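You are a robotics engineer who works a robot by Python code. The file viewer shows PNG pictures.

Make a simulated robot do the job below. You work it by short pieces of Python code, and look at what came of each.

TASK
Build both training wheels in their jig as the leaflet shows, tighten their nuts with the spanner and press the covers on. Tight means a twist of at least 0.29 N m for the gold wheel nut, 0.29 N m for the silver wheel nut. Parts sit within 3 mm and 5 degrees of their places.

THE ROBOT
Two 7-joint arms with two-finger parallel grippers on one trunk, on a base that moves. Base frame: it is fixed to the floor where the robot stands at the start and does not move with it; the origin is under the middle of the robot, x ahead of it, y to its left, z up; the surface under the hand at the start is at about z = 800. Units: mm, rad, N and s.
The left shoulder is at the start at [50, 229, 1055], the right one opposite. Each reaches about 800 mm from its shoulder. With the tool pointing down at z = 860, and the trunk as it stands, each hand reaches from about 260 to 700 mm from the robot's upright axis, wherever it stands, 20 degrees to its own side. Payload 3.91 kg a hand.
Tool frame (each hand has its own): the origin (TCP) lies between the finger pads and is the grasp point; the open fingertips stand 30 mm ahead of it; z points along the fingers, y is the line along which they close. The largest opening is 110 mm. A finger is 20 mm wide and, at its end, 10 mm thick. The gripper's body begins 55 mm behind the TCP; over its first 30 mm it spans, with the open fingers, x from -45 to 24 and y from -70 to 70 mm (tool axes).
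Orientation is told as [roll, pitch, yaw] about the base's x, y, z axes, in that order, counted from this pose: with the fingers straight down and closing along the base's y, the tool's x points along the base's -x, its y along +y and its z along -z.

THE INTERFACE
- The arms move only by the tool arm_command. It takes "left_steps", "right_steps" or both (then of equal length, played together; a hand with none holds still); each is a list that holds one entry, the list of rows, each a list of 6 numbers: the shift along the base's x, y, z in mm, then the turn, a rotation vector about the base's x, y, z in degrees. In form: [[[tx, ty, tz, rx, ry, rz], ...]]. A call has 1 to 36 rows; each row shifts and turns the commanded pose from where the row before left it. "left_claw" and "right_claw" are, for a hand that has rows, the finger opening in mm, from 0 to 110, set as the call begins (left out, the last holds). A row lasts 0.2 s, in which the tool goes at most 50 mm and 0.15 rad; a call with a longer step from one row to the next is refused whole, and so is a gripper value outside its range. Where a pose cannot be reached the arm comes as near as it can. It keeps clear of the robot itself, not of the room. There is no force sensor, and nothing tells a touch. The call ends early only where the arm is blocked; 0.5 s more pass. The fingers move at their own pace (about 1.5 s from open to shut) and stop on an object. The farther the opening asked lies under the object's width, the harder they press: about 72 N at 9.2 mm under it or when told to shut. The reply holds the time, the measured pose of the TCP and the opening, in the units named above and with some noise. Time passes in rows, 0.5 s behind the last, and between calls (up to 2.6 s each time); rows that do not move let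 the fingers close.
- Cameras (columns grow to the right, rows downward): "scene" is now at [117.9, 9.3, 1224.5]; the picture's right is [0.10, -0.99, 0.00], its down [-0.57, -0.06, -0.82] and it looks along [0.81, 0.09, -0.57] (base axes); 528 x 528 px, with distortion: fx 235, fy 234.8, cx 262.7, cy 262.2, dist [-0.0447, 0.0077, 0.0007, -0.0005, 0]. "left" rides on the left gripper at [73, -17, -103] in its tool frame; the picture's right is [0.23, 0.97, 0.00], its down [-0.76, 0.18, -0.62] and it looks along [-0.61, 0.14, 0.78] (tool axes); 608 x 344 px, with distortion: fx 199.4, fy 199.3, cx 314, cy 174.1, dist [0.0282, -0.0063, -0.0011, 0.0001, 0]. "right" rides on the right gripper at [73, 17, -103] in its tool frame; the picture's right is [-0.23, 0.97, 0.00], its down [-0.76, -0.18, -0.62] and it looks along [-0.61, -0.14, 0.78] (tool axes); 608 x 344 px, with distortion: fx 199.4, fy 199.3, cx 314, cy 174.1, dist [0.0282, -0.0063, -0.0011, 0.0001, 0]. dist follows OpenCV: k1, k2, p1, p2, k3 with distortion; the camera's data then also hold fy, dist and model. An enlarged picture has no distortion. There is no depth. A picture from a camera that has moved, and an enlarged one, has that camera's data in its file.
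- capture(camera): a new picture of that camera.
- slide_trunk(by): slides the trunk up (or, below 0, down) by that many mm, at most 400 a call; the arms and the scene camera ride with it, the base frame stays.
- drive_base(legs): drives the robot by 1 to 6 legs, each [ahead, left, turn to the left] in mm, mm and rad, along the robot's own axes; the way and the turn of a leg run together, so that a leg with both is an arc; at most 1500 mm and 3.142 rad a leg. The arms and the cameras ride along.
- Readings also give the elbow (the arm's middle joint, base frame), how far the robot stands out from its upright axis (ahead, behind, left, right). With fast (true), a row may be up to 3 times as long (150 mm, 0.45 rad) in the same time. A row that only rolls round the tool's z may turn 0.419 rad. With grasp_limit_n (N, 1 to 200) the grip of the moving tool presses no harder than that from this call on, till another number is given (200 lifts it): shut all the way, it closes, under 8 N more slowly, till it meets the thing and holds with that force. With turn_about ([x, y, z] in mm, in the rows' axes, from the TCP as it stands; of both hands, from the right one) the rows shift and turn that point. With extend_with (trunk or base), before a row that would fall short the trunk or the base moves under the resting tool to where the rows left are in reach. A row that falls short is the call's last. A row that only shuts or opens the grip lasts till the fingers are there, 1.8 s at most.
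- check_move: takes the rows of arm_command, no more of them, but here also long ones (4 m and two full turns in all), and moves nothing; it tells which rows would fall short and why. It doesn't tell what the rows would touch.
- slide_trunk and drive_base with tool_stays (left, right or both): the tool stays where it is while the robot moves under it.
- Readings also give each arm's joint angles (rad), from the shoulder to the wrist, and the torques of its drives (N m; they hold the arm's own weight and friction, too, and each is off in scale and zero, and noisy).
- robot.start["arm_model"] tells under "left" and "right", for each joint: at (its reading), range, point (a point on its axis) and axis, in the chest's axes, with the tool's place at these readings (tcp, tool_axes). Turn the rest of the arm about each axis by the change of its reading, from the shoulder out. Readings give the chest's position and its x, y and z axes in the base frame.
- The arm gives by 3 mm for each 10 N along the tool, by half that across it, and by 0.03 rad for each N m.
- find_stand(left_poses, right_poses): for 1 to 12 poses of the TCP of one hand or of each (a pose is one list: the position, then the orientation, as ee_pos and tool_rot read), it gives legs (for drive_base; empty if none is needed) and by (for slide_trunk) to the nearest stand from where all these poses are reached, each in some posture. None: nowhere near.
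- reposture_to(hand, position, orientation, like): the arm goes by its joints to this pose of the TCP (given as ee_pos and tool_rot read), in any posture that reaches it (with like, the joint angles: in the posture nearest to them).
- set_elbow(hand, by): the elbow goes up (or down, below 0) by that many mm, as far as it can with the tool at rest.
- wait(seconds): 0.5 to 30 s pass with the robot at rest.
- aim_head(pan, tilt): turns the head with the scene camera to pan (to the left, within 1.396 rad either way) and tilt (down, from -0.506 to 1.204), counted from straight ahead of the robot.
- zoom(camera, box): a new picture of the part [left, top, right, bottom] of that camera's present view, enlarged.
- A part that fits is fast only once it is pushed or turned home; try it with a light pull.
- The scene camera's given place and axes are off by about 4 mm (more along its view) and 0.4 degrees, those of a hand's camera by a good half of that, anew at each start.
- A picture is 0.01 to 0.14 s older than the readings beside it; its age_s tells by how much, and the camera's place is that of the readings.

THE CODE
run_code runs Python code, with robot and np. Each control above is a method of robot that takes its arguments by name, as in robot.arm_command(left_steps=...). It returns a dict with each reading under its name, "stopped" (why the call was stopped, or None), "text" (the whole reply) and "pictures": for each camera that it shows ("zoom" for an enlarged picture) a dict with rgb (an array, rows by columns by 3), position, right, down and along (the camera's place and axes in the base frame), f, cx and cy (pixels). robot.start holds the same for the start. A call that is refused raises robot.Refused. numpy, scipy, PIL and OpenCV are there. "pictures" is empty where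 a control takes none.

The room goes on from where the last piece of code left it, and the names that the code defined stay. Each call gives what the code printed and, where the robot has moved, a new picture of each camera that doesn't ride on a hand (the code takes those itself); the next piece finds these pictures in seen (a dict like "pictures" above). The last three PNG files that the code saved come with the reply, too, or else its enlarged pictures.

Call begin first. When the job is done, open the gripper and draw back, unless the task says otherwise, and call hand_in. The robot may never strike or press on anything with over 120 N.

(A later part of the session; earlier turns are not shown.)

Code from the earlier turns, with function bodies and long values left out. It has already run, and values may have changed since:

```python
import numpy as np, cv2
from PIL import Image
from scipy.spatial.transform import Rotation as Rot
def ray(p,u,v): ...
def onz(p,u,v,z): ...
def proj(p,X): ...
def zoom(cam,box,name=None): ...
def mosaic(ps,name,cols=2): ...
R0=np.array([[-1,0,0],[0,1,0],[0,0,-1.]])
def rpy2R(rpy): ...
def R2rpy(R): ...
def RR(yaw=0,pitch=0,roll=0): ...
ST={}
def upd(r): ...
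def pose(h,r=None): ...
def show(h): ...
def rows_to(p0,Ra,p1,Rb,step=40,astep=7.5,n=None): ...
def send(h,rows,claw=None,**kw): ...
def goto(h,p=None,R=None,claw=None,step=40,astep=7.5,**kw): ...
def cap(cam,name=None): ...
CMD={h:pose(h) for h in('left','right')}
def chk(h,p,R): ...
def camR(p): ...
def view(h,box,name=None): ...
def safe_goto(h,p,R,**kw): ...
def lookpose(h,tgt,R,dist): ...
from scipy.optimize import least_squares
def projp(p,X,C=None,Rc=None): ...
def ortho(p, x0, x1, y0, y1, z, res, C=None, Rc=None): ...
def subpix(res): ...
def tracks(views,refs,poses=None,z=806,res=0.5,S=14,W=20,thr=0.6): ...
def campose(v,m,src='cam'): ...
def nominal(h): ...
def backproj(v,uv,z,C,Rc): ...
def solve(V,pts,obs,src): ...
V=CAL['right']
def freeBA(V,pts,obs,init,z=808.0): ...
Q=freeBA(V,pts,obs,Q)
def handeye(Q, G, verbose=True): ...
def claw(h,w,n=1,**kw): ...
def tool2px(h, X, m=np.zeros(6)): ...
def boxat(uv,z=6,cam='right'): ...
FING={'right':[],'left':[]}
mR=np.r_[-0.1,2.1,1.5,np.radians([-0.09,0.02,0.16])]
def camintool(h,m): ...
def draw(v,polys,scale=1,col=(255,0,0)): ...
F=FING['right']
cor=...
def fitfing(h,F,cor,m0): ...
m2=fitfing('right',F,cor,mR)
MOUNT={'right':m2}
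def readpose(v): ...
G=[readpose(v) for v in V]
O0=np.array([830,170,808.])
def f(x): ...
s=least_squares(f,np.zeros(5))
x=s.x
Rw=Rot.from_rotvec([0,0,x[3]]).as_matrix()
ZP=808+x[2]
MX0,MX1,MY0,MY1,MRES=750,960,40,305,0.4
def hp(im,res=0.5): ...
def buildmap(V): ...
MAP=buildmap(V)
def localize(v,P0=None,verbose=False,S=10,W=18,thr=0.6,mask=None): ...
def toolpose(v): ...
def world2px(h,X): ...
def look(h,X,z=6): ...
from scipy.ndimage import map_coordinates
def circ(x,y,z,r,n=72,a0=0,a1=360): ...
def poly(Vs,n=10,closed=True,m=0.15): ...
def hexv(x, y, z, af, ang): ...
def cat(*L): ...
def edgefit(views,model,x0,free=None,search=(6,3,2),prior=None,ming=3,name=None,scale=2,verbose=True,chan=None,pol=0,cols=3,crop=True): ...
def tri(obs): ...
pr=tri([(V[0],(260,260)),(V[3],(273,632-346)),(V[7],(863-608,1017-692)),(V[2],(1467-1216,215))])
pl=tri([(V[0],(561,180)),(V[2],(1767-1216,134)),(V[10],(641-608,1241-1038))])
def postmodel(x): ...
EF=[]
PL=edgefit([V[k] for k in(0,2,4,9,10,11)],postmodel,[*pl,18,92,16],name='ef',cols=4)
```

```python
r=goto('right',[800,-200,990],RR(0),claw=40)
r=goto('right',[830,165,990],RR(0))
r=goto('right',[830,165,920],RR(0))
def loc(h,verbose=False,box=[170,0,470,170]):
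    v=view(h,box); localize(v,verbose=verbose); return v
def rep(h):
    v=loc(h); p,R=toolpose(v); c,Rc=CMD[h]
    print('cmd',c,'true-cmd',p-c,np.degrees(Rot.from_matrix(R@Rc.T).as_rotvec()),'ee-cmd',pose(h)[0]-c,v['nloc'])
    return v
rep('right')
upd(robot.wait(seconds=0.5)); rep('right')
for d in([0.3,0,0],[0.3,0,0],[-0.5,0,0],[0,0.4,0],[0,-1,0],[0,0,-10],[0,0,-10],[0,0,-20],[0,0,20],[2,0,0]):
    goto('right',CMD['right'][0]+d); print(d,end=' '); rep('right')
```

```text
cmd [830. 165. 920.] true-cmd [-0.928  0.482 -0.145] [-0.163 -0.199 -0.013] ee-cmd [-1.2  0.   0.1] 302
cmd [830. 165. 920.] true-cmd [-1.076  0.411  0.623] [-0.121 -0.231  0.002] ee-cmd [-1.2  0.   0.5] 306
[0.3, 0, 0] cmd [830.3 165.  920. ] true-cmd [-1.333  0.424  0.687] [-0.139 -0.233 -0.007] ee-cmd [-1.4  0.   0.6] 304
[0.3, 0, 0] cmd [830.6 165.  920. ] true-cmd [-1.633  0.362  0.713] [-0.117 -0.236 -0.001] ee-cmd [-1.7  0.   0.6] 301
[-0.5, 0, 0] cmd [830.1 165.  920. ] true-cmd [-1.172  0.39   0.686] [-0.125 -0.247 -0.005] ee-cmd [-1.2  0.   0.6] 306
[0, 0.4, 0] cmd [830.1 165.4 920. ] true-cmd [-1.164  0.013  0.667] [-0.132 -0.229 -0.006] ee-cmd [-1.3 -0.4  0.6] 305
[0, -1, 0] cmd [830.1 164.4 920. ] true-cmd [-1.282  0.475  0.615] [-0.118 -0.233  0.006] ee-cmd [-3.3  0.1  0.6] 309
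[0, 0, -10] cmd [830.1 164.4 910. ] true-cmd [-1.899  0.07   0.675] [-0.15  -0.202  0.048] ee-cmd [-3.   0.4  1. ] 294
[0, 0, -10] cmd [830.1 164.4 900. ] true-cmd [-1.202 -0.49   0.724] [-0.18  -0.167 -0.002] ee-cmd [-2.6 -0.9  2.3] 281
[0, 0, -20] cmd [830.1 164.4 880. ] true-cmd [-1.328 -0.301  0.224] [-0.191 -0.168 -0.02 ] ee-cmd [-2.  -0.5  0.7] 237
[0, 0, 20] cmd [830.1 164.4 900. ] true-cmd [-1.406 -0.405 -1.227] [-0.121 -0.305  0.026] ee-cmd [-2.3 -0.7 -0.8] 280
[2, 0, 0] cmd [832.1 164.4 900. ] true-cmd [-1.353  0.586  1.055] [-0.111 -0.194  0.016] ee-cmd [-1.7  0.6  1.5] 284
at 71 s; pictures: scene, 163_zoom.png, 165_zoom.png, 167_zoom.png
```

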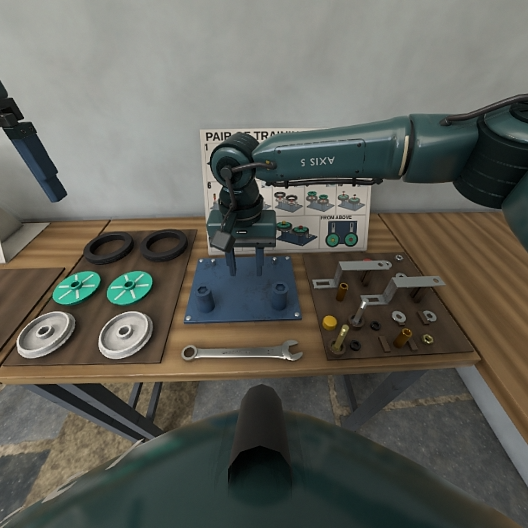

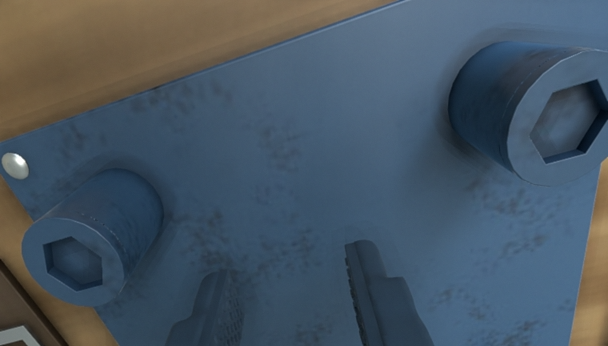

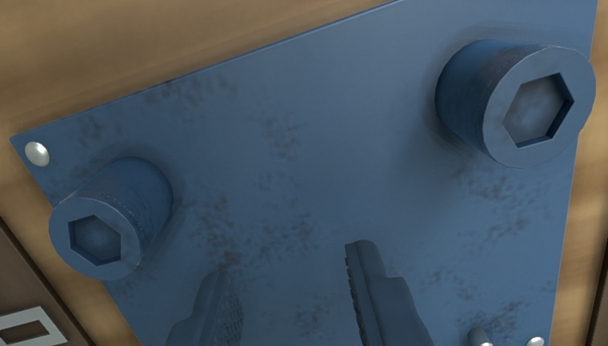

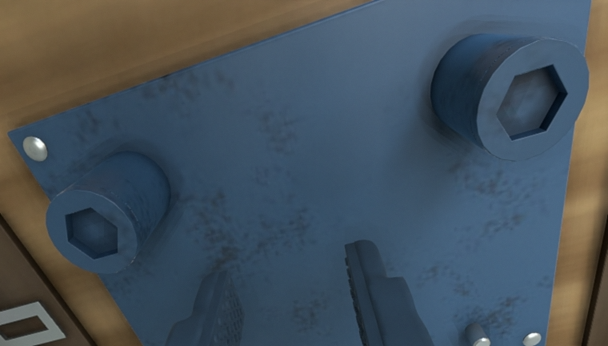

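```python
r=goto('right',[830,165,980],RR(0),claw=110)
TR=[]
def survey(h,tgt,yy,pt,rl,ds,box=[170,0,470,170]):
    R=RR(yy,pt,rl); pp=lookpose(h,tgt,R,ds)
    if pp[2]<945: print('low',pp); return
    if safe_goto(h,pp,R) is None: return
    upd(robot.wait(seconds=0.5))
    v=view(h,box); v['P']=readpose(v); return v
for a in [([770,-70,800],0,20,0,290),([780,-150,800],-20,10,0,290),([900,-120,800],-20,5,0,290),([900,-140,800],-90,0,0,290),([780,-110,800],-90,0,0,300),([880,-140,800],-170,0,0,290),([770,-110,800],-170,0,0,300)]:
    v=survey('right',*a)
    if v: TR.append(v)
mosaic(TR,'tr',2)
```

```text
at 87 s; pictures: scene, tr.png
```

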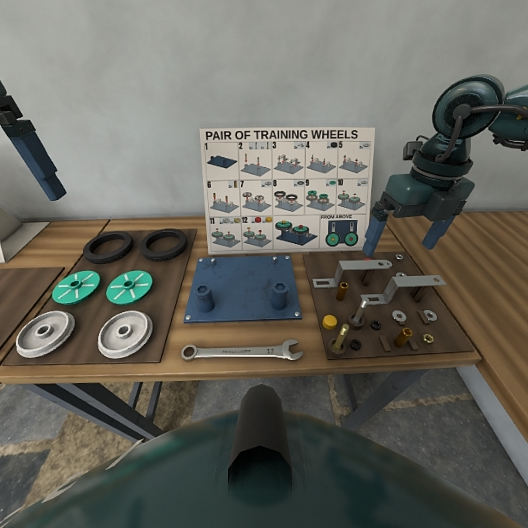

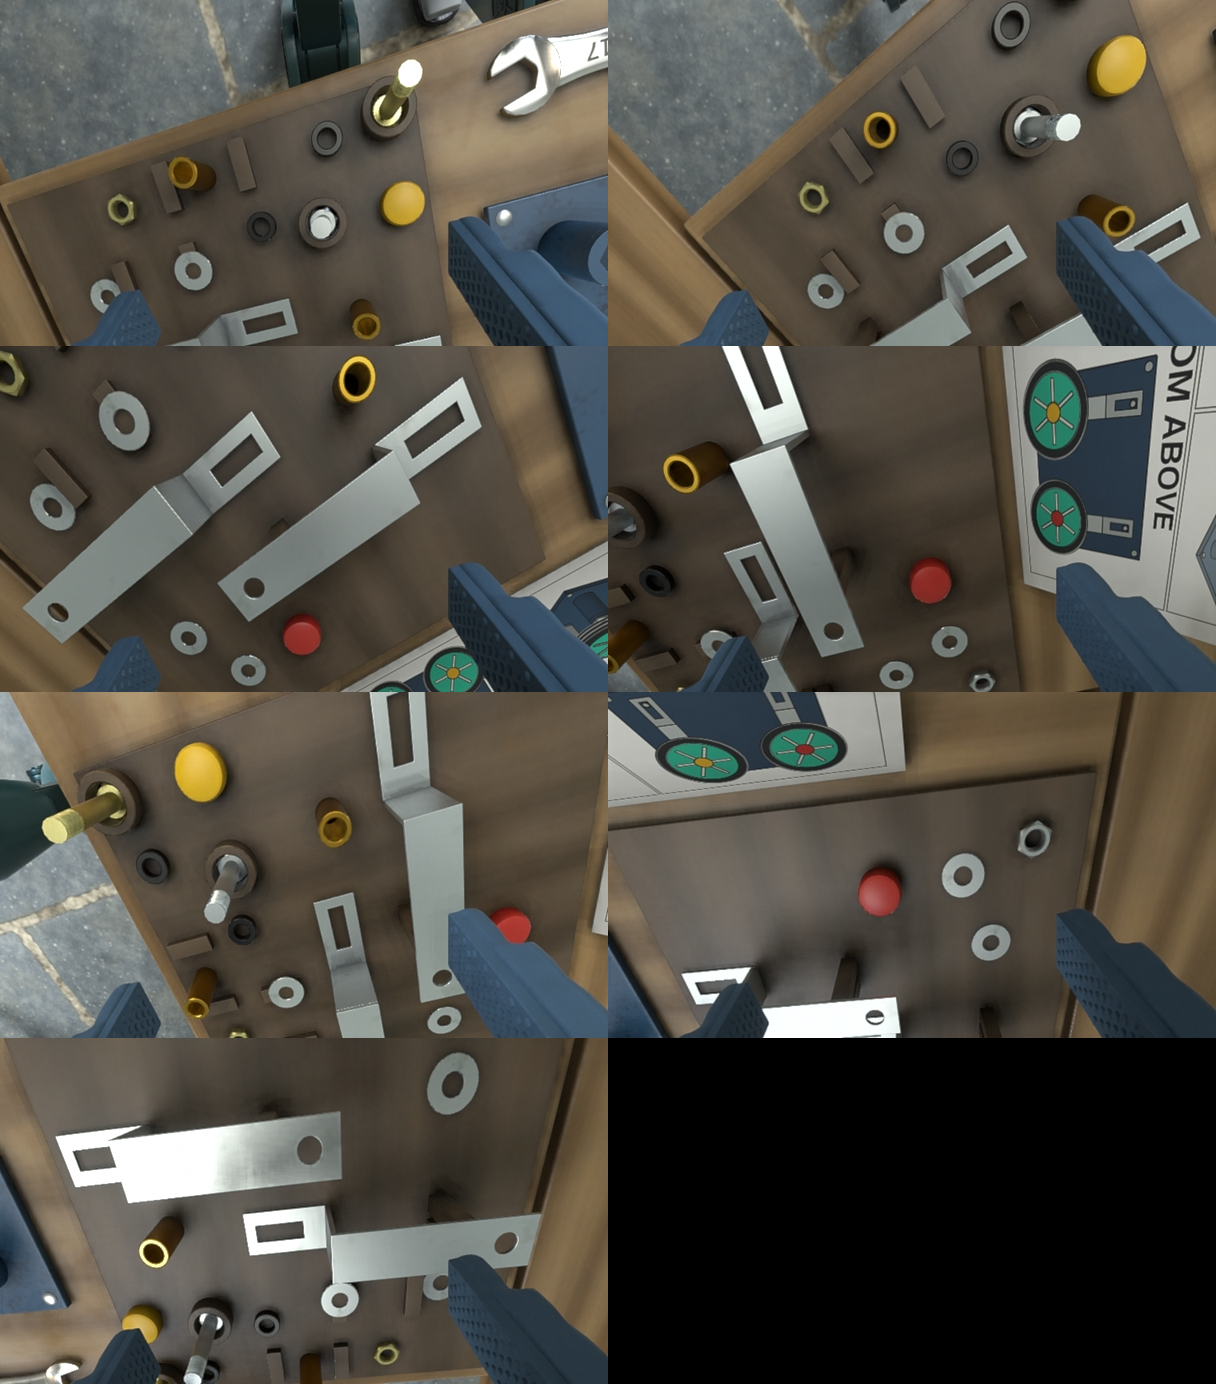

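```python
def mo(views,L,cols=2,W=608,H=346):
    return [(views[int(v//H)*cols+int(u//W)],(u%W,v%H)) for u,v in L]
pk=dict(
 goldbolt=[(409,72),(1,1)][:1]+[(55,829)],
 silvbolt=[(322,221),(1068,127),(216,913),(196,1377)],
 bush1=[(182,172),(880,131),(197,1007)],
 bush2=[(367,326),(1119,220),(357,379),(681,473),(335,830),(154,1252)],
 sp1=[(326,137),(1012,25),(151,867)],
 sp2=[(261,227),(962,158),(654,580),(241,931),(267,1324)],
 w1=[(193,271),(903,233),(124,421),(286,992),(340,1300)],
 w2=[(825,291),(52,507)],
 w3=[(189,638),(897,675),(444,1021),(991,943),(453,1083)],
 w4=[(248,669),(950,641),(963,875)],
 gnut=[(121,209),(813,197),(386,1354)],
 snut=[(982,682),(1035,837)],
 ycap=[(404,203),(1119,65),(200,773),(141,1325)],
 rcap=[(301,638),(930,583),(880,895)],
 bh1=[(58,612),(506,1243)],
 bh2=[(254,587),(833,631),(442,978),(875,1017),(309,1150)],
)
P3={}
for n,L in pk.items():
    ob=mo(TR,L); X=tri(ob); P3[n]=X
    print(n,X,[np.round(np.linalg.norm(projp(v,X,*v['P'])[0]-uv),1) for v,uv in ob])
```

```text
goldbolt [697.982   0.503 878.883] [np.float64(0.4), np.float64(0.4)]
silvbolt [751.966 -48.619 878.965] [np.float64(5.3), np.float64(3.8), np.float64(3.2), np.float64(1.8)]
bush1 [ 709.319 -118.186  846.97 ] [np.float64(1.9), np.float64(1.1), np.float64(0.7)]
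bush2 [815.936 -33.509 846.87 ] [np.float64(0.5), np.float64(1.6), np.float64(0.6), np.float64(1.0), np.float64(1.5), np.float64(1.6)]
sp1 [705.502 -36.621 812.724] [np.float64(1.5), np.float64(1.1), np.float64(0.6)]
sp2 [746.573 -87.868 810.753] [np.float64(0.8), np.float64(0.5), np.float64(1.0), np.float64(1.2), np.float64(1.1)]
w1 [ 764.335 -140.292  813.07 ] [np.float64(0.5), np.float64(0.3), np.float64(0.8), np.float64(0.3), np.float64(0.3)]
w2 [ 769.635 -210.16   806.362] [np.float64(0.2), np.float64(0.3)]
w3 [ 880.007 -197.288  808.339] [np.float64(0.9), np.float64(0.8), np.float64(1.0), np.float64(0.7), np.float64(1.9)]
w4 [ 924.    -177.607  806.128] [np.float64(0.8), np.float64(1.2), np.float64(0.7)]
gnut [ 715.599 -176.447  810.639] [np.float64(1.1), np.float64(0.1), np.float64(0.8)]
snut [ 943.288 -216.541  811.008] [np.float64(0.6), np.float64(0.8)]
ycap [752.305   2.716 812.738] [np.float64(0.8), np.float64(1.3), np.float64(2.3), np.float64(1.3)]
rcap [ 918.784 -126.959  817.432] [np.float64(0.8), np.float64(0.5), np.float64(0.4)]
bh1 [ 815.89  -219.301  862.577] [np.float64(0.1), np.float64(0.1)]
bh2 [ 862.948 -120.764  864.223] [np.float64(1.2), np.float64(0.9), np.float64(0.6), np.float64(0.5), np.float64(1.5)]
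at 87 s; pictures: none, as the robot has not moved
```

```python
def close(h,tgt,yy,pt,rl,ds,z=6,zmin=925):
    R=RR(yy,pt,rl); pp=lookpose(h,tgt,R,ds)
    if pp[2]<zmin: print('low',pp); return
    if safe_goto(h,pp,R) is None: return
    upd(robot.wait(seconds=0.5))
    return look(h,tgt,z)
B=[]
for yy,pt in[(-170,0),(-90,0),(0,0),(0,15)]:
    v=close('right',[725,-25,810],yy,pt,0,260)
    if v:
        B.append(look('right',[698,0,830],5)); B.append(look('right',[752,-48,830],5))
mosaic(B,'tr',2)
```

```text
at 96 s; pictures: scene, tr.png
```

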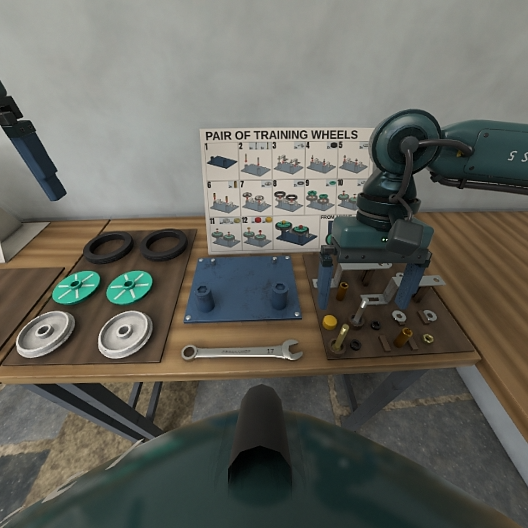

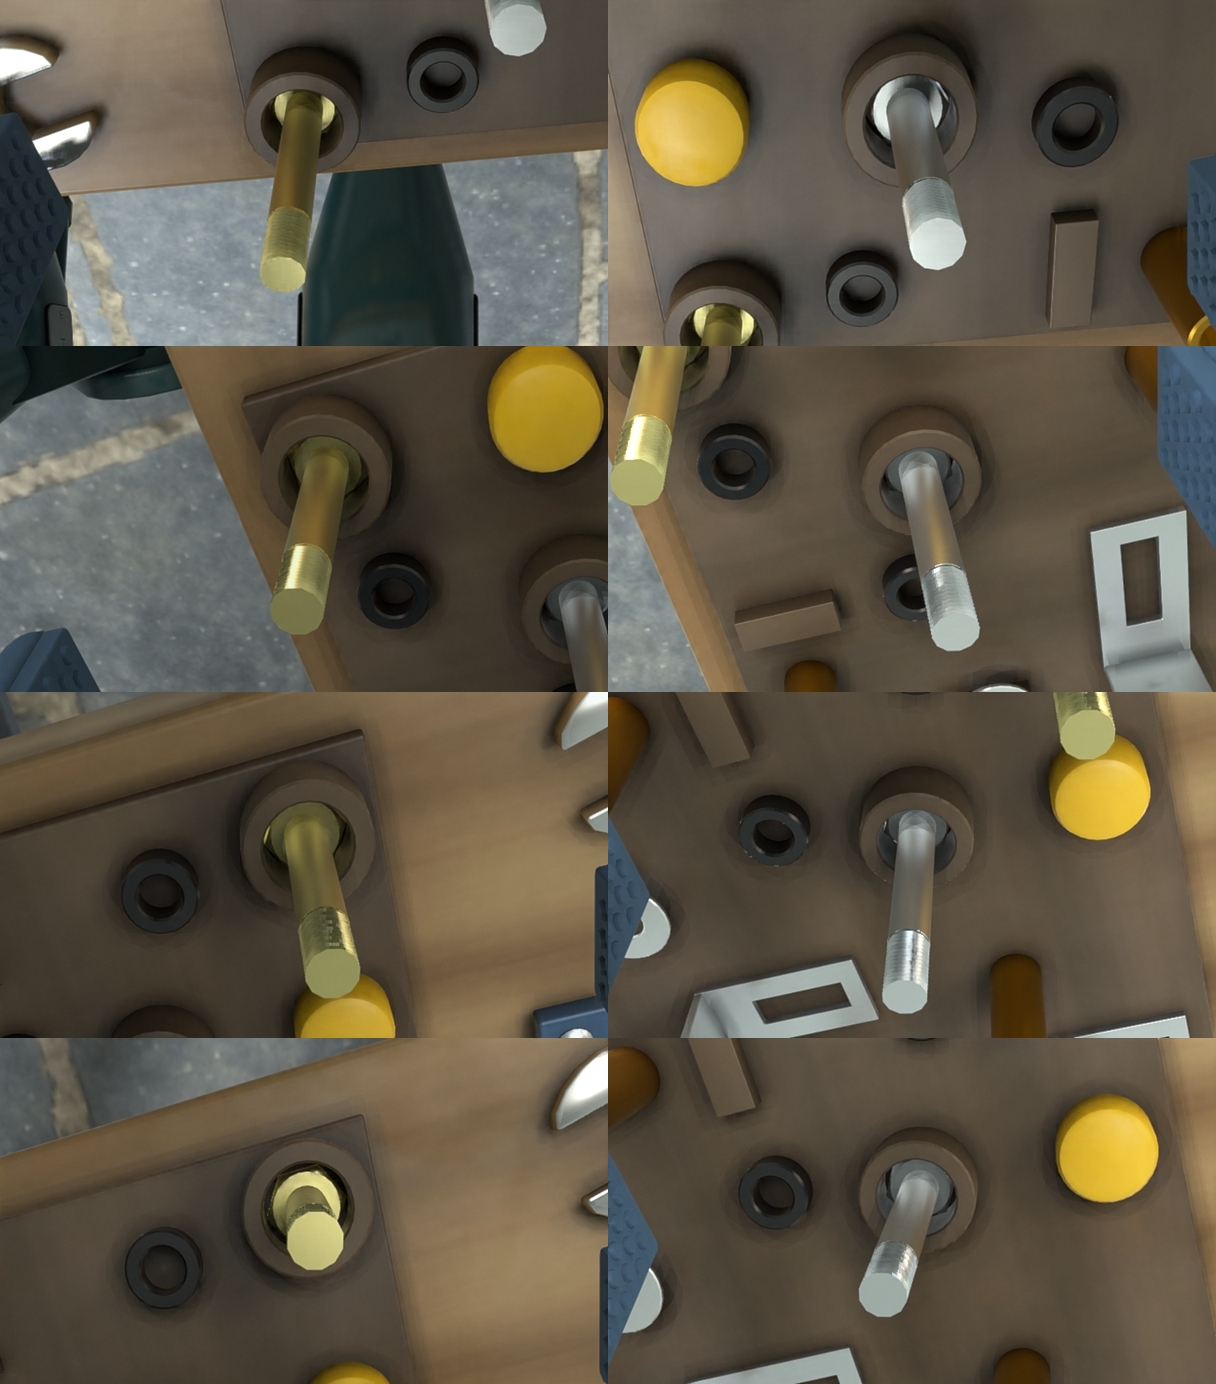

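```python
def cm(x): return circ(x[0],x[1],x[2],x[3],48)
def ring(x): return cat(circ(x[0],x[1],x[2],x[3],48),circ(x[0],x[1],x[2],x[4],36))
def inview(vs,X,m=20):
    o=[]
    for v in vs:
        u=projp(v,X,*v['P'])[0]
        if m<u[0]<608-m and m<u[1]<346-m: o.append(v)
    return o
EF=[]
FIT={}
FIT['goldbolt']=edgefit(B[0::2],cm,[*P3['goldbolt'],5],search=(12,6,3),name='ef',cols=4)
FIT['silvbolt']=edgefit(B[1::2],cm,[*P3['silvbolt'],5],search=(12,6,3),name='ef',cols=4)
FIT['sp1']=edgefit([B[0],B[2],B[4],B[6]],ring,[*P3['sp1'][:2],811,9,5.5],search=(6,4,3),name='ef',cols=4)
FIT['w1']=edgefit([TR[0],TR[1],TR[2],TR[6]],ring,[*P3['w1'],12,5.5],search=(4,3,2),name='ef',cols=4)
FIT['bush2']=edgefit([TR[1],TR[2],TR[3],TR[6]],ring,[*P3['bush2'],8,5.5],search=(3,2,2),name='ef',cols=4)
```

```text
fit [699.455   0.042 882.027   4.92 ] n 162 med px 0.61 inl 0.64
fit [753.023 -48.846 881.409   5.004] n 151 med px 0.85 inl 0.59
fit [706.035 -36.638 812.447   9.534   5.734] n 283 med px 1.07 inl 0.46
fit [ 764.387 -140.056  812.988   12.991    5.562] n 336 med px 0.26 inl 0.94
fit [816.026 -33.611 848.121   7.714   5.766] n 336 med px 0.49 inl 0.75
at 96 s; pictures: ef.png
```

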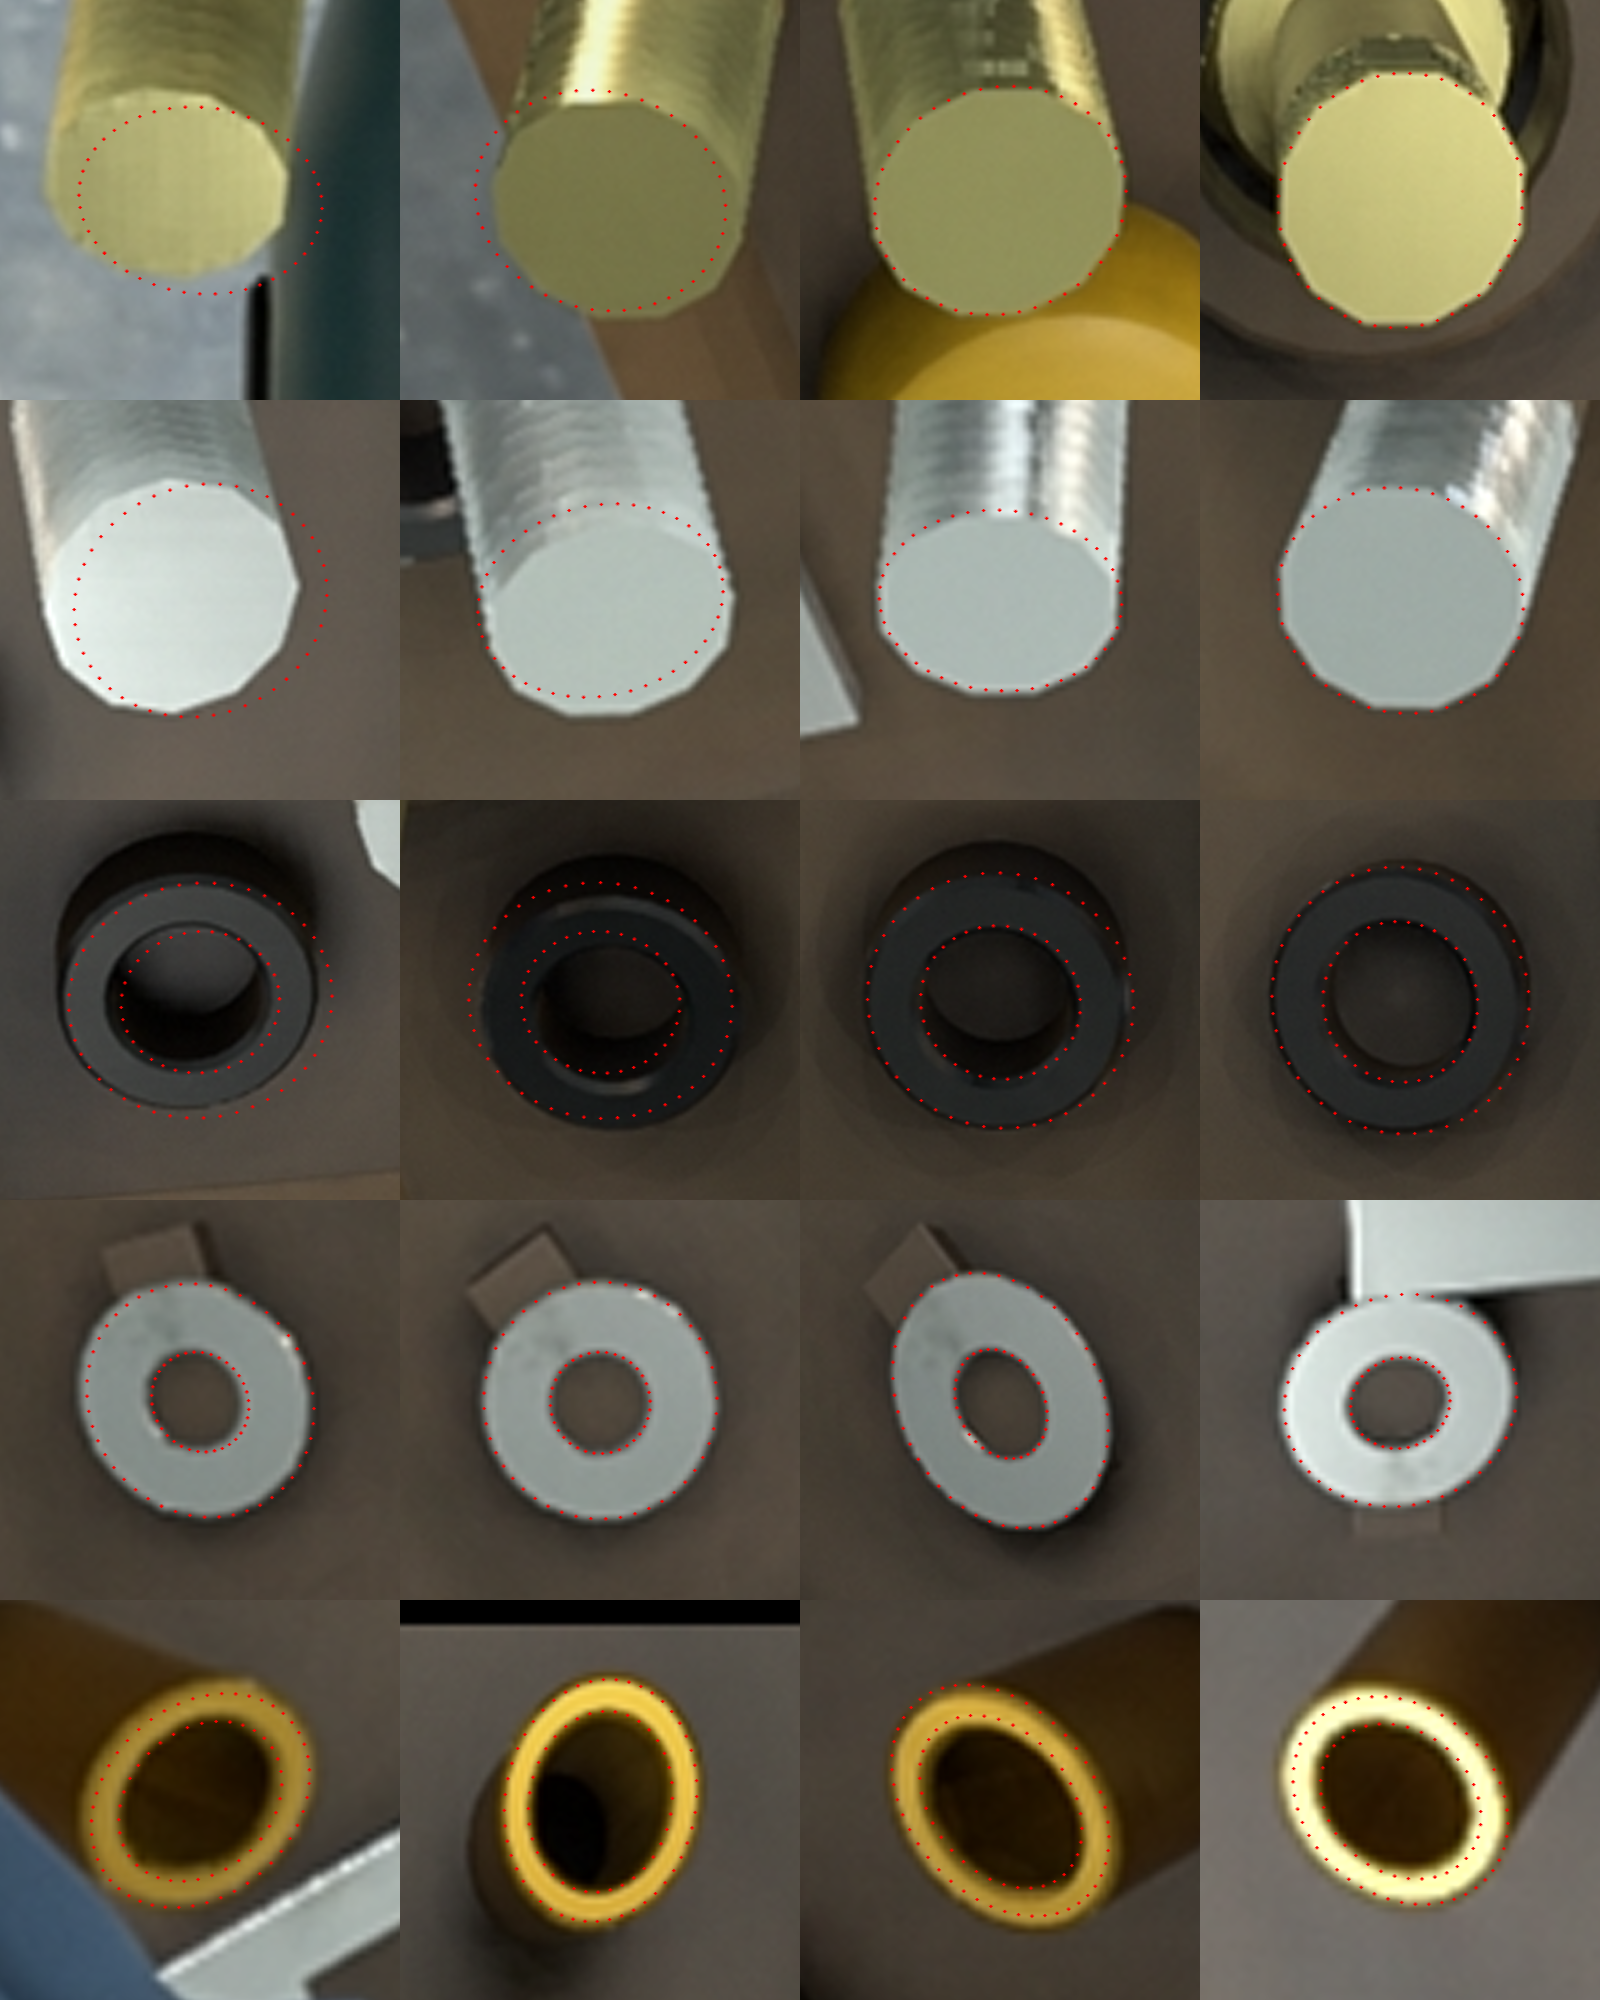

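```python
def hv(v):
    c,Rct=camintool(v['cam'],MOUNT[v['cam']]); w=dict(v); w['P']=(R0@c,R0@Rct); return w
def hlook(h,X,z=6):
    v=view(h,boxat(tool2px(h,R0@np.array(X,float))[0],z)); v['P']=readpose(v); return v
def Rz(a): return Rot.from_euler('z',a,degrees=True).as_matrix()
def cyaw(h): return np.degrees(R2rpy(CMD[h][1]))[2]
def rel(h,d,**kw): return goto(h,CMD[h][0]+np.array(d,float),**kw)
def settle(t=0.5): return upd(robot.wait(seconds=t))
def truez(v): return toolpose(v)[0][2]
def hover_fit(h,ztop,model,x0,free=(0,1),search=(16,8,3),name='ef',**kw):
    # fit a part under the hand, in the hand frame; x0[0:3] are world x,y,z
    v=look(h,x0[:3]); p,R=toolpose(v); x=np.array(x0,float); x[:3]=R0@R.T@(x[:3]-p)
    x=edgefit([hv(v)],model,x,free=list(free),search=search,name=name,**kw)
    return v,x
g=[698.7,0.3,880.5]
goto('right',[g[0],g[1],960],RR(-30),claw=30)
goto('right',[g[0]+1,g[1],922])
settle()
EF=[]
v,x=hover_fit('right',g[2],cm,[*g,4.92],free=(0,1,2))
print(toolpose(v)[0]); Image.fromarray(v['rgb']).save('v.png')
```

```text
fit [  2.18    0.746 -41.151   4.92 ] n 44 med px 0.29 inl 0.93
[696.979   0.691 922.417]
at 99 s; pictures: scene, ef.png, v.png
```

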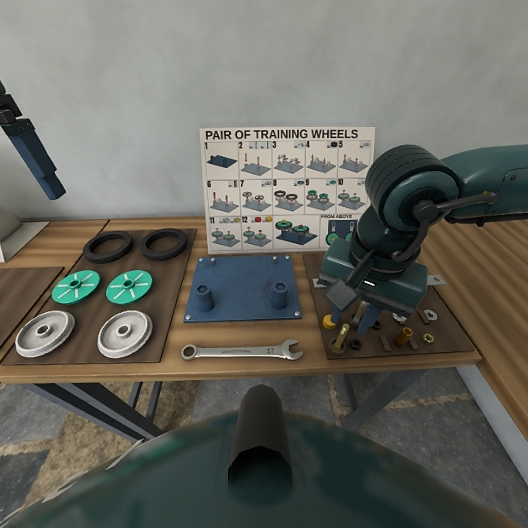

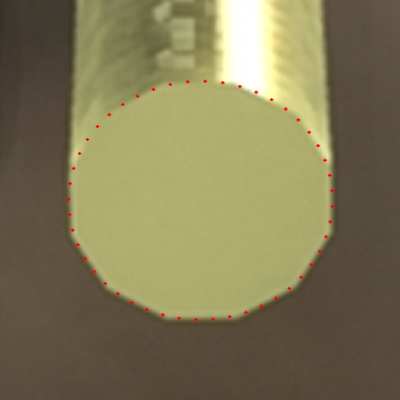

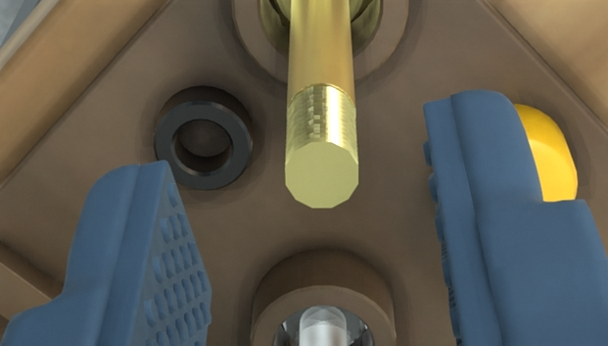

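```python
CMD['right']=(CMD['right'][0]+[-1.5,0.1,0.3],CMD['right'][1])
d=Rz(-30)@np.array([x[0],x[1],0])
rel('right',d*0.8+[0,0,-46],step=15)
EF=[]
v,x=hover_fit('right',g[2],cm,[*g,4.92],free=(0,1,2))
print(toolpose(v)[0]); Image.fromarray(v['rgb']).save('v.png')
```

```text
fit [ 0.374 -0.343  4.808  4.92 ] n 48 med px 0.35 inl 0.98
[699.485   0.781 876.902]
at 100 s; pictures: scene, ef.png, v.png
```

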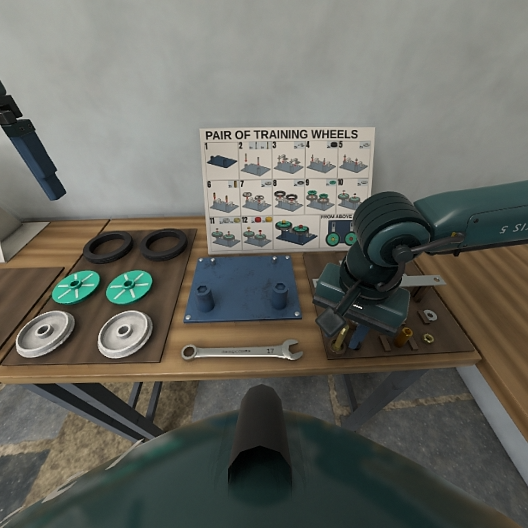

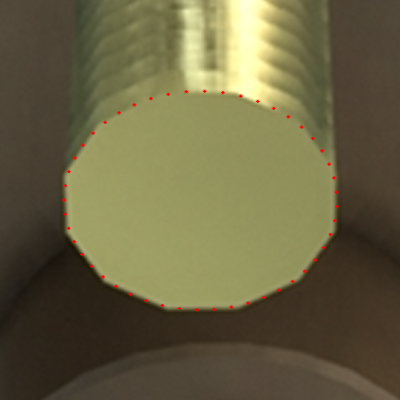

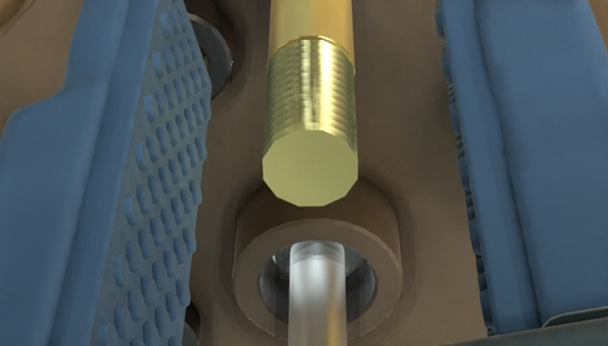

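```python
claw('right',0,grasp_limit_n=35); settle(); show('right')
rel('right',[0,0,25],step=8); rel('right',[0,0,70],step=25); settle(); show('right')
a=hlook('right',[0,0,-62]); b=hlook('right',[0,0,-5])
mosaic([cv2.resize(a['rgb'],None,fx=2,fy=2,interpolation=cv2.INTER_CUBIC),cv2.resize(b['rgb'],None,fx=2,fy=2,interpolation=cv2.INTER_CUBIC)],'v',1)
```

```text
right [699.3   0.5 876.7] [ -0.057  -0.115 -29.966] w 8.8 q [ 1.92  0.73 -1.89  2.3  -1.43  1.34 -1.1 ] t 101.8
right [700.1  -0.2 971.5] [ -0.057  -0.115 -29.966] w 8.8 q [ 2.09  0.75 -1.72  2.24 -1.15  1.51 -1.17] t 104.4
at 104 s; pictures: scene, v.png
```

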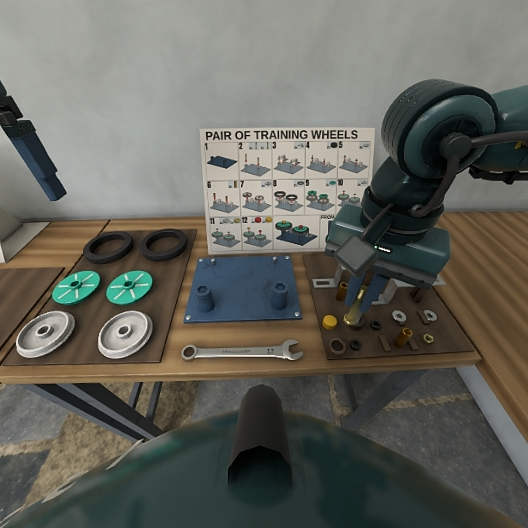

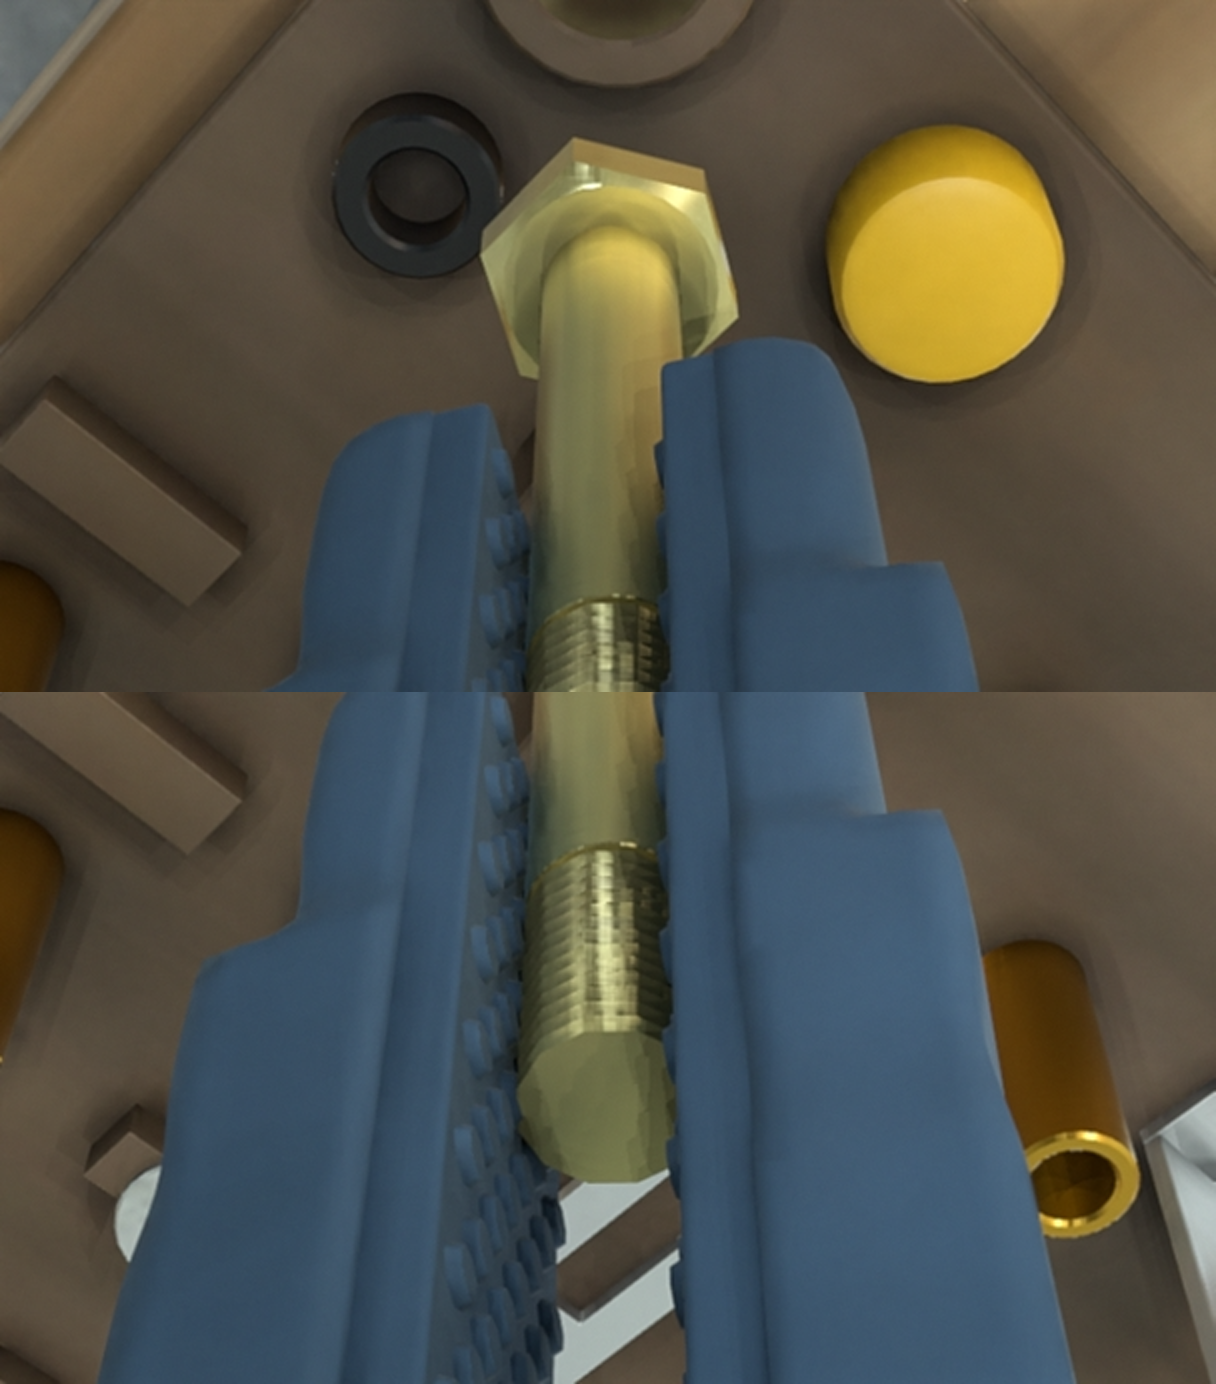

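```python
def hexsil(x,v):
    # x,y,zbottom,af,ang,thick
    C=v['P'][0]; L=[]
    Bv=hexv(x[0],x[1],x[2],x[3],x[4]); Tv=hexv(x[0],x[1],x[2]+x[5],x[3],x[4])
    for k in HEXK:
        n=np.array([np.cos(np.radians(HEXA+30+60*k)),np.sin(np.radians(HEXA+30+60*k)),0])
        W=Bv if n@(C-HEXC)>8.5 else Tv
        L.append(poly([W[k],W[(k+1)%6]],14,False,0.12))
    return cat(*L)
ah=hv(a)
for uv in [(575,138),(704,168),(482,238)]: print(backproj(ah,np.array(uv)/2,-72,*ah['P']))
for uv in [(738,317),(520,376),(481,258)]: print(backproj(ah,np.array(uv)/2,-66.5,*ah['P']))
```

```text
[[ -9.438  -0.591 -72.   ]]
[[ -5.049   8.2   -72.   ]]
[[ -3.628  -9.271 -72.   ]]
[[  4.581   8.599 -66.5  ]]
[[  5.437  -8.501 -66.5  ]]
[[ -4.295  -8.928 -66.5  ]]
at 104 s; pictures: none, as the robot has not moved
```

```python
HEXA=2;HEXC=np.array([0,0,-70]);HEXK=[1,2,3,4]
EF=[]
xh=edgefit([ah],hexsil,[0.3,-0.1,-71.8,17,2,5.5],free=[0,1,2,4,5],search=(5,3,2),name='ef',prior={2:(-71.8,0.4),5:(5.5,0.5)})
xt=edgefit([hv(b)],lambda x:cat(circ(x[0],x[1],x[2],x[3],20,-55,30),circ(x[0],x[1],x[2],x[3],20,140,220)),[0.3,0,4.8,4.92],free=[0,1,2],search=(5,3,2),name='ef',prior={2:(4.8,0.3)})
```

```text
fit [  0.117  -0.257 -71.804  17.      2.727   5.323] n 58 med px 0.11 inl 0.95
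fit [ 0.17  -0.17   4.695  4.92 ] n 36 med px 0.32 inl 0.97
at 104 s; pictures: ef.png
```

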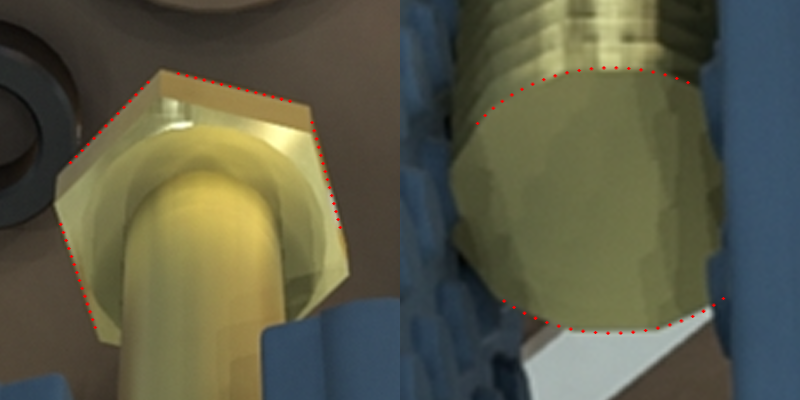

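```python
def where(h,ph,v=None):
    v=v or loc(h); p,R=toolpose(v); return p+R@R0@np.array(ph,float),R,v
def servo(h,ph,X,Rt,tol=0.15,maxit=8,ztol=0.7,meas=None,gain=0.9):
    X=np.array(X,float)
    for it in range(maxit):
        cur,R,v=(meas or where)(h,ph); e=X-cur; ea=Rot.from_matrix(Rt@R.T).as_rotvec(degrees=True)
        print('  err',e,'ang',ea.round(2),v.get('nloc'))
        if np.linalg.norm(e[:2])<tol and abs(e[2])<ztol: return e
        if it==maxit-1: return e
        if it==0 and np.linalg.norm(ea)>0.25:
            dR=Rot.from_rotvec(ea,degrees=True).as_matrix(); w=R@R0@np.array(ph,float)
            goto(h,CMD[h][0]+e-(dR@w-w),dR@CMD[h][1])
        else:
            d=e*gain
            if abs(e[2])<ztol*0.6: d[2]=0
            rel(h,d)
ph=[0.12,-0.24,-71.8]; Rt=RR(-30.2)
goto('right',[PL[0],PL[1],975],Rt,step=30)
goto('right',[PL[0],PL[1],861.3+71.8+10],Rt,step=15); settle()
e=servo('right',ph,[PL[0],PL[1],861.3+6],Rt,tol=0.3)
e=servo('right',ph,[PL[0],PL[1],861.3+1.5],Rt,tol=0.15)
v=hlook('right',[0,0,-68]); Image.fromarray(v['rgb']).save('v.png')
```

```text
err [-0.676 -0.144 -4.625] ang [ 0.11  0.07 -0.22] 183
  err [ 0.319 -0.038 -1.242] ang [0.11 0.06 0.26] 175
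  err [ 0.247 -0.028  0.484] ang [0.13 0.06 0.27] 171
  err [ 0.208  0.027 -4.116] ang [0.07 0.   0.27] 174
  err [0.227 0.007 0.944] ang [0.06 0.09 0.3 ] 169
  err [-0.539 -0.076 -0.231] ang [0.12 0.03 0.28] 169
  err [-0.252  0.038 -0.572] ang [0.07 0.04 0.25] 168
  err [ 0.811  0.031 -0.302] ang [0.07 0.04 0.23] 170
  err [ 0.206  0.089 -0.182] ang [0.11 0.09 0.26] 166
  err [-0.508  0.003 -0.187] ang [0.09 0.04 0.3 ] 169
  err [-0.09   0.104  0.406] ang [0.13 0.11 0.22] 165
at 112 s; pictures: scene, v.png
```

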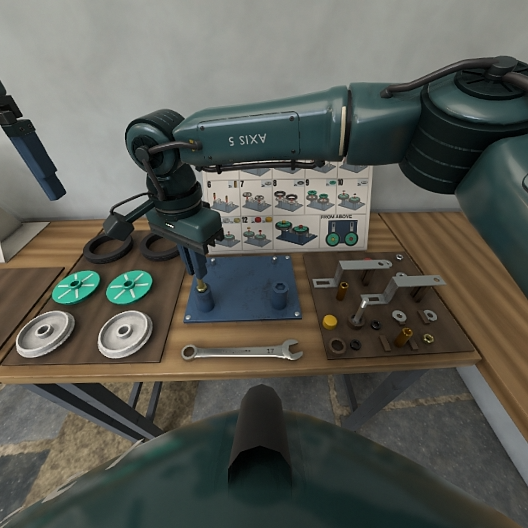

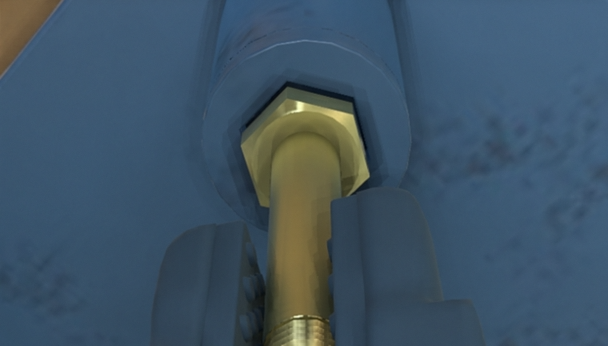

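```python
for dz in(-2.5,-2.5,-2.5):
    rel('right',[0,0,dz]); cur,R,v=where('right',ph); print(cur-PL[:3],'cmd z',CMD['right'][0][2]-71.8-861.3,ST['right_joint torques'])
v=hlook('right',[0,0,-62]); Image.fromarray(v['rgb']).save('v.png')
```

```text
[-0.065 -0.032 -0.654] cmd z -2.022630721052792 [14.53, 3.15, 6.21, -1.63, -0.03, -0.06, -0.05]
[ 0.228 -0.213 -3.418] cmd z -4.522630721052792 [14.04, 2.87, 6.04, -1.55, 0.05, -0.05, -0.08]
[ 0.219 -0.196 -5.453] cmd z -7.022630721052792 [13.79, 2.93, 5.92, -0.98, -0.03, -0.06, -0.04]
at 114 s; pictures: scene, v.png
```

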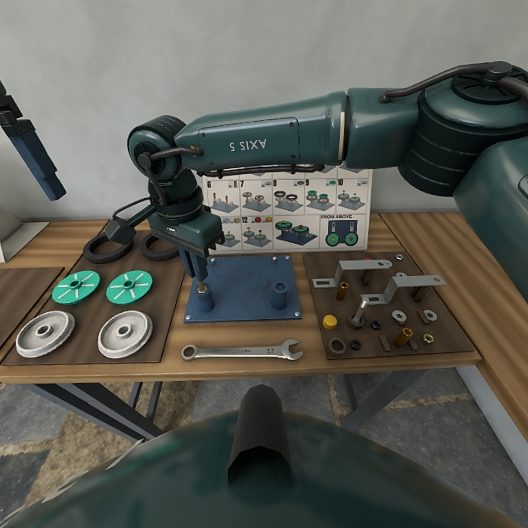

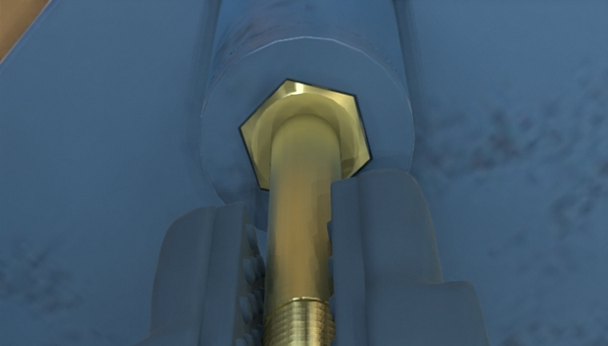

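```python
for dz in(-1.5,-1.5):
    rel('right',[0,0,dz]); cur,R,v=where('right',ph); print(cur-PL[:3],'cmd z',CMD['right'][0][2]-71.8-861.3,ST['right_joint torques'])
```

```text
[ 0.222 -0.162 -5.689] cmd z -8.522630721052792 [12.3, 2.98, 4.9, -0.92, -0.03, -0.22, -0.01]
[ 0.207 -0.219 -5.673] cmd z -10.022630721052792 [11.45, 2.66, 4.34, -0.99, -0.05, -0.3, -0.02]
at 115 s; pictures: scene, 274_zoom.png, 276_zoom.png
```

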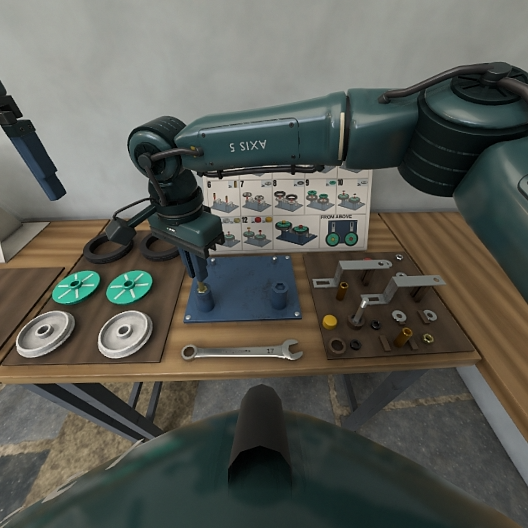

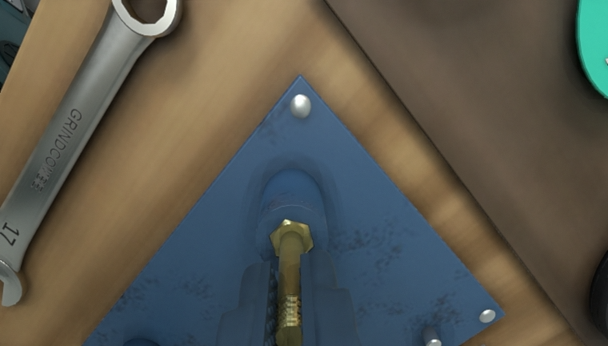

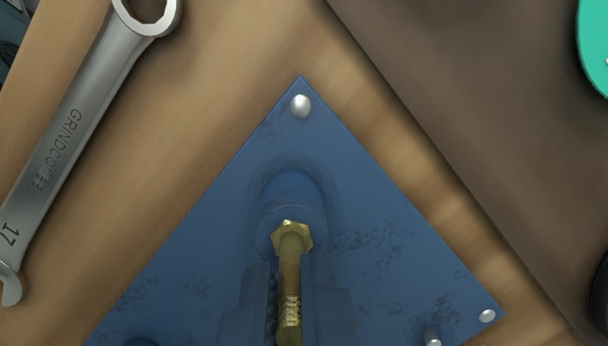

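```python
rel('right',[0,0,2.5]); claw('right',30); rel('right',[0,0,48],step=15); settle()
def zloc(h,X,z=6):
    v0=loc(h); v=look(h,X,z); v['P']=v0['P']; return v
BV={'L':[],'R':[]}
BV['L'].append(zloc('right',[PL[0],PL[1],932]))
EF=[]
edgefit(BV['L'],cm,[PL[0],PL[1],932,4.92],free=[0,1,2],name='ef')
rel('right',[0,0,15])
g=[752.4,-48.6,881]
goto('right',[g[0],g[1],985],RR(-30),step=35)
goto('right',[g[0],g[1],922],step=20); settle()
v,x=hover_fit('right',g[2],cm,[*g,4.92],free=(0,1,2))
d=Rz(-30)@np.array([x[0],x[1],0])
if np.linalg.norm(d)<4:
    rel('right',d*0.8+[0,0,-46],step=15)
    v,x=hover_fit('right',g[2],cm,[*g,4.92],free=(0,1,2))
    print(toolpose(v)[0])
```

```text
fit [793.996 247.343 932.115   4.92 ] n 45 med px 0.28 inl 0.98
fit [ -0.09    0.597 -40.373   4.92 ] n 46 med px 0.31 inl 0.91
fit [ 1.145 -0.221  4.697  4.92 ] n 46 med px 0.38 inl 0.93
[751.584 -48.087 876.763]
at 123 s; pictures: scene, ef.png
```

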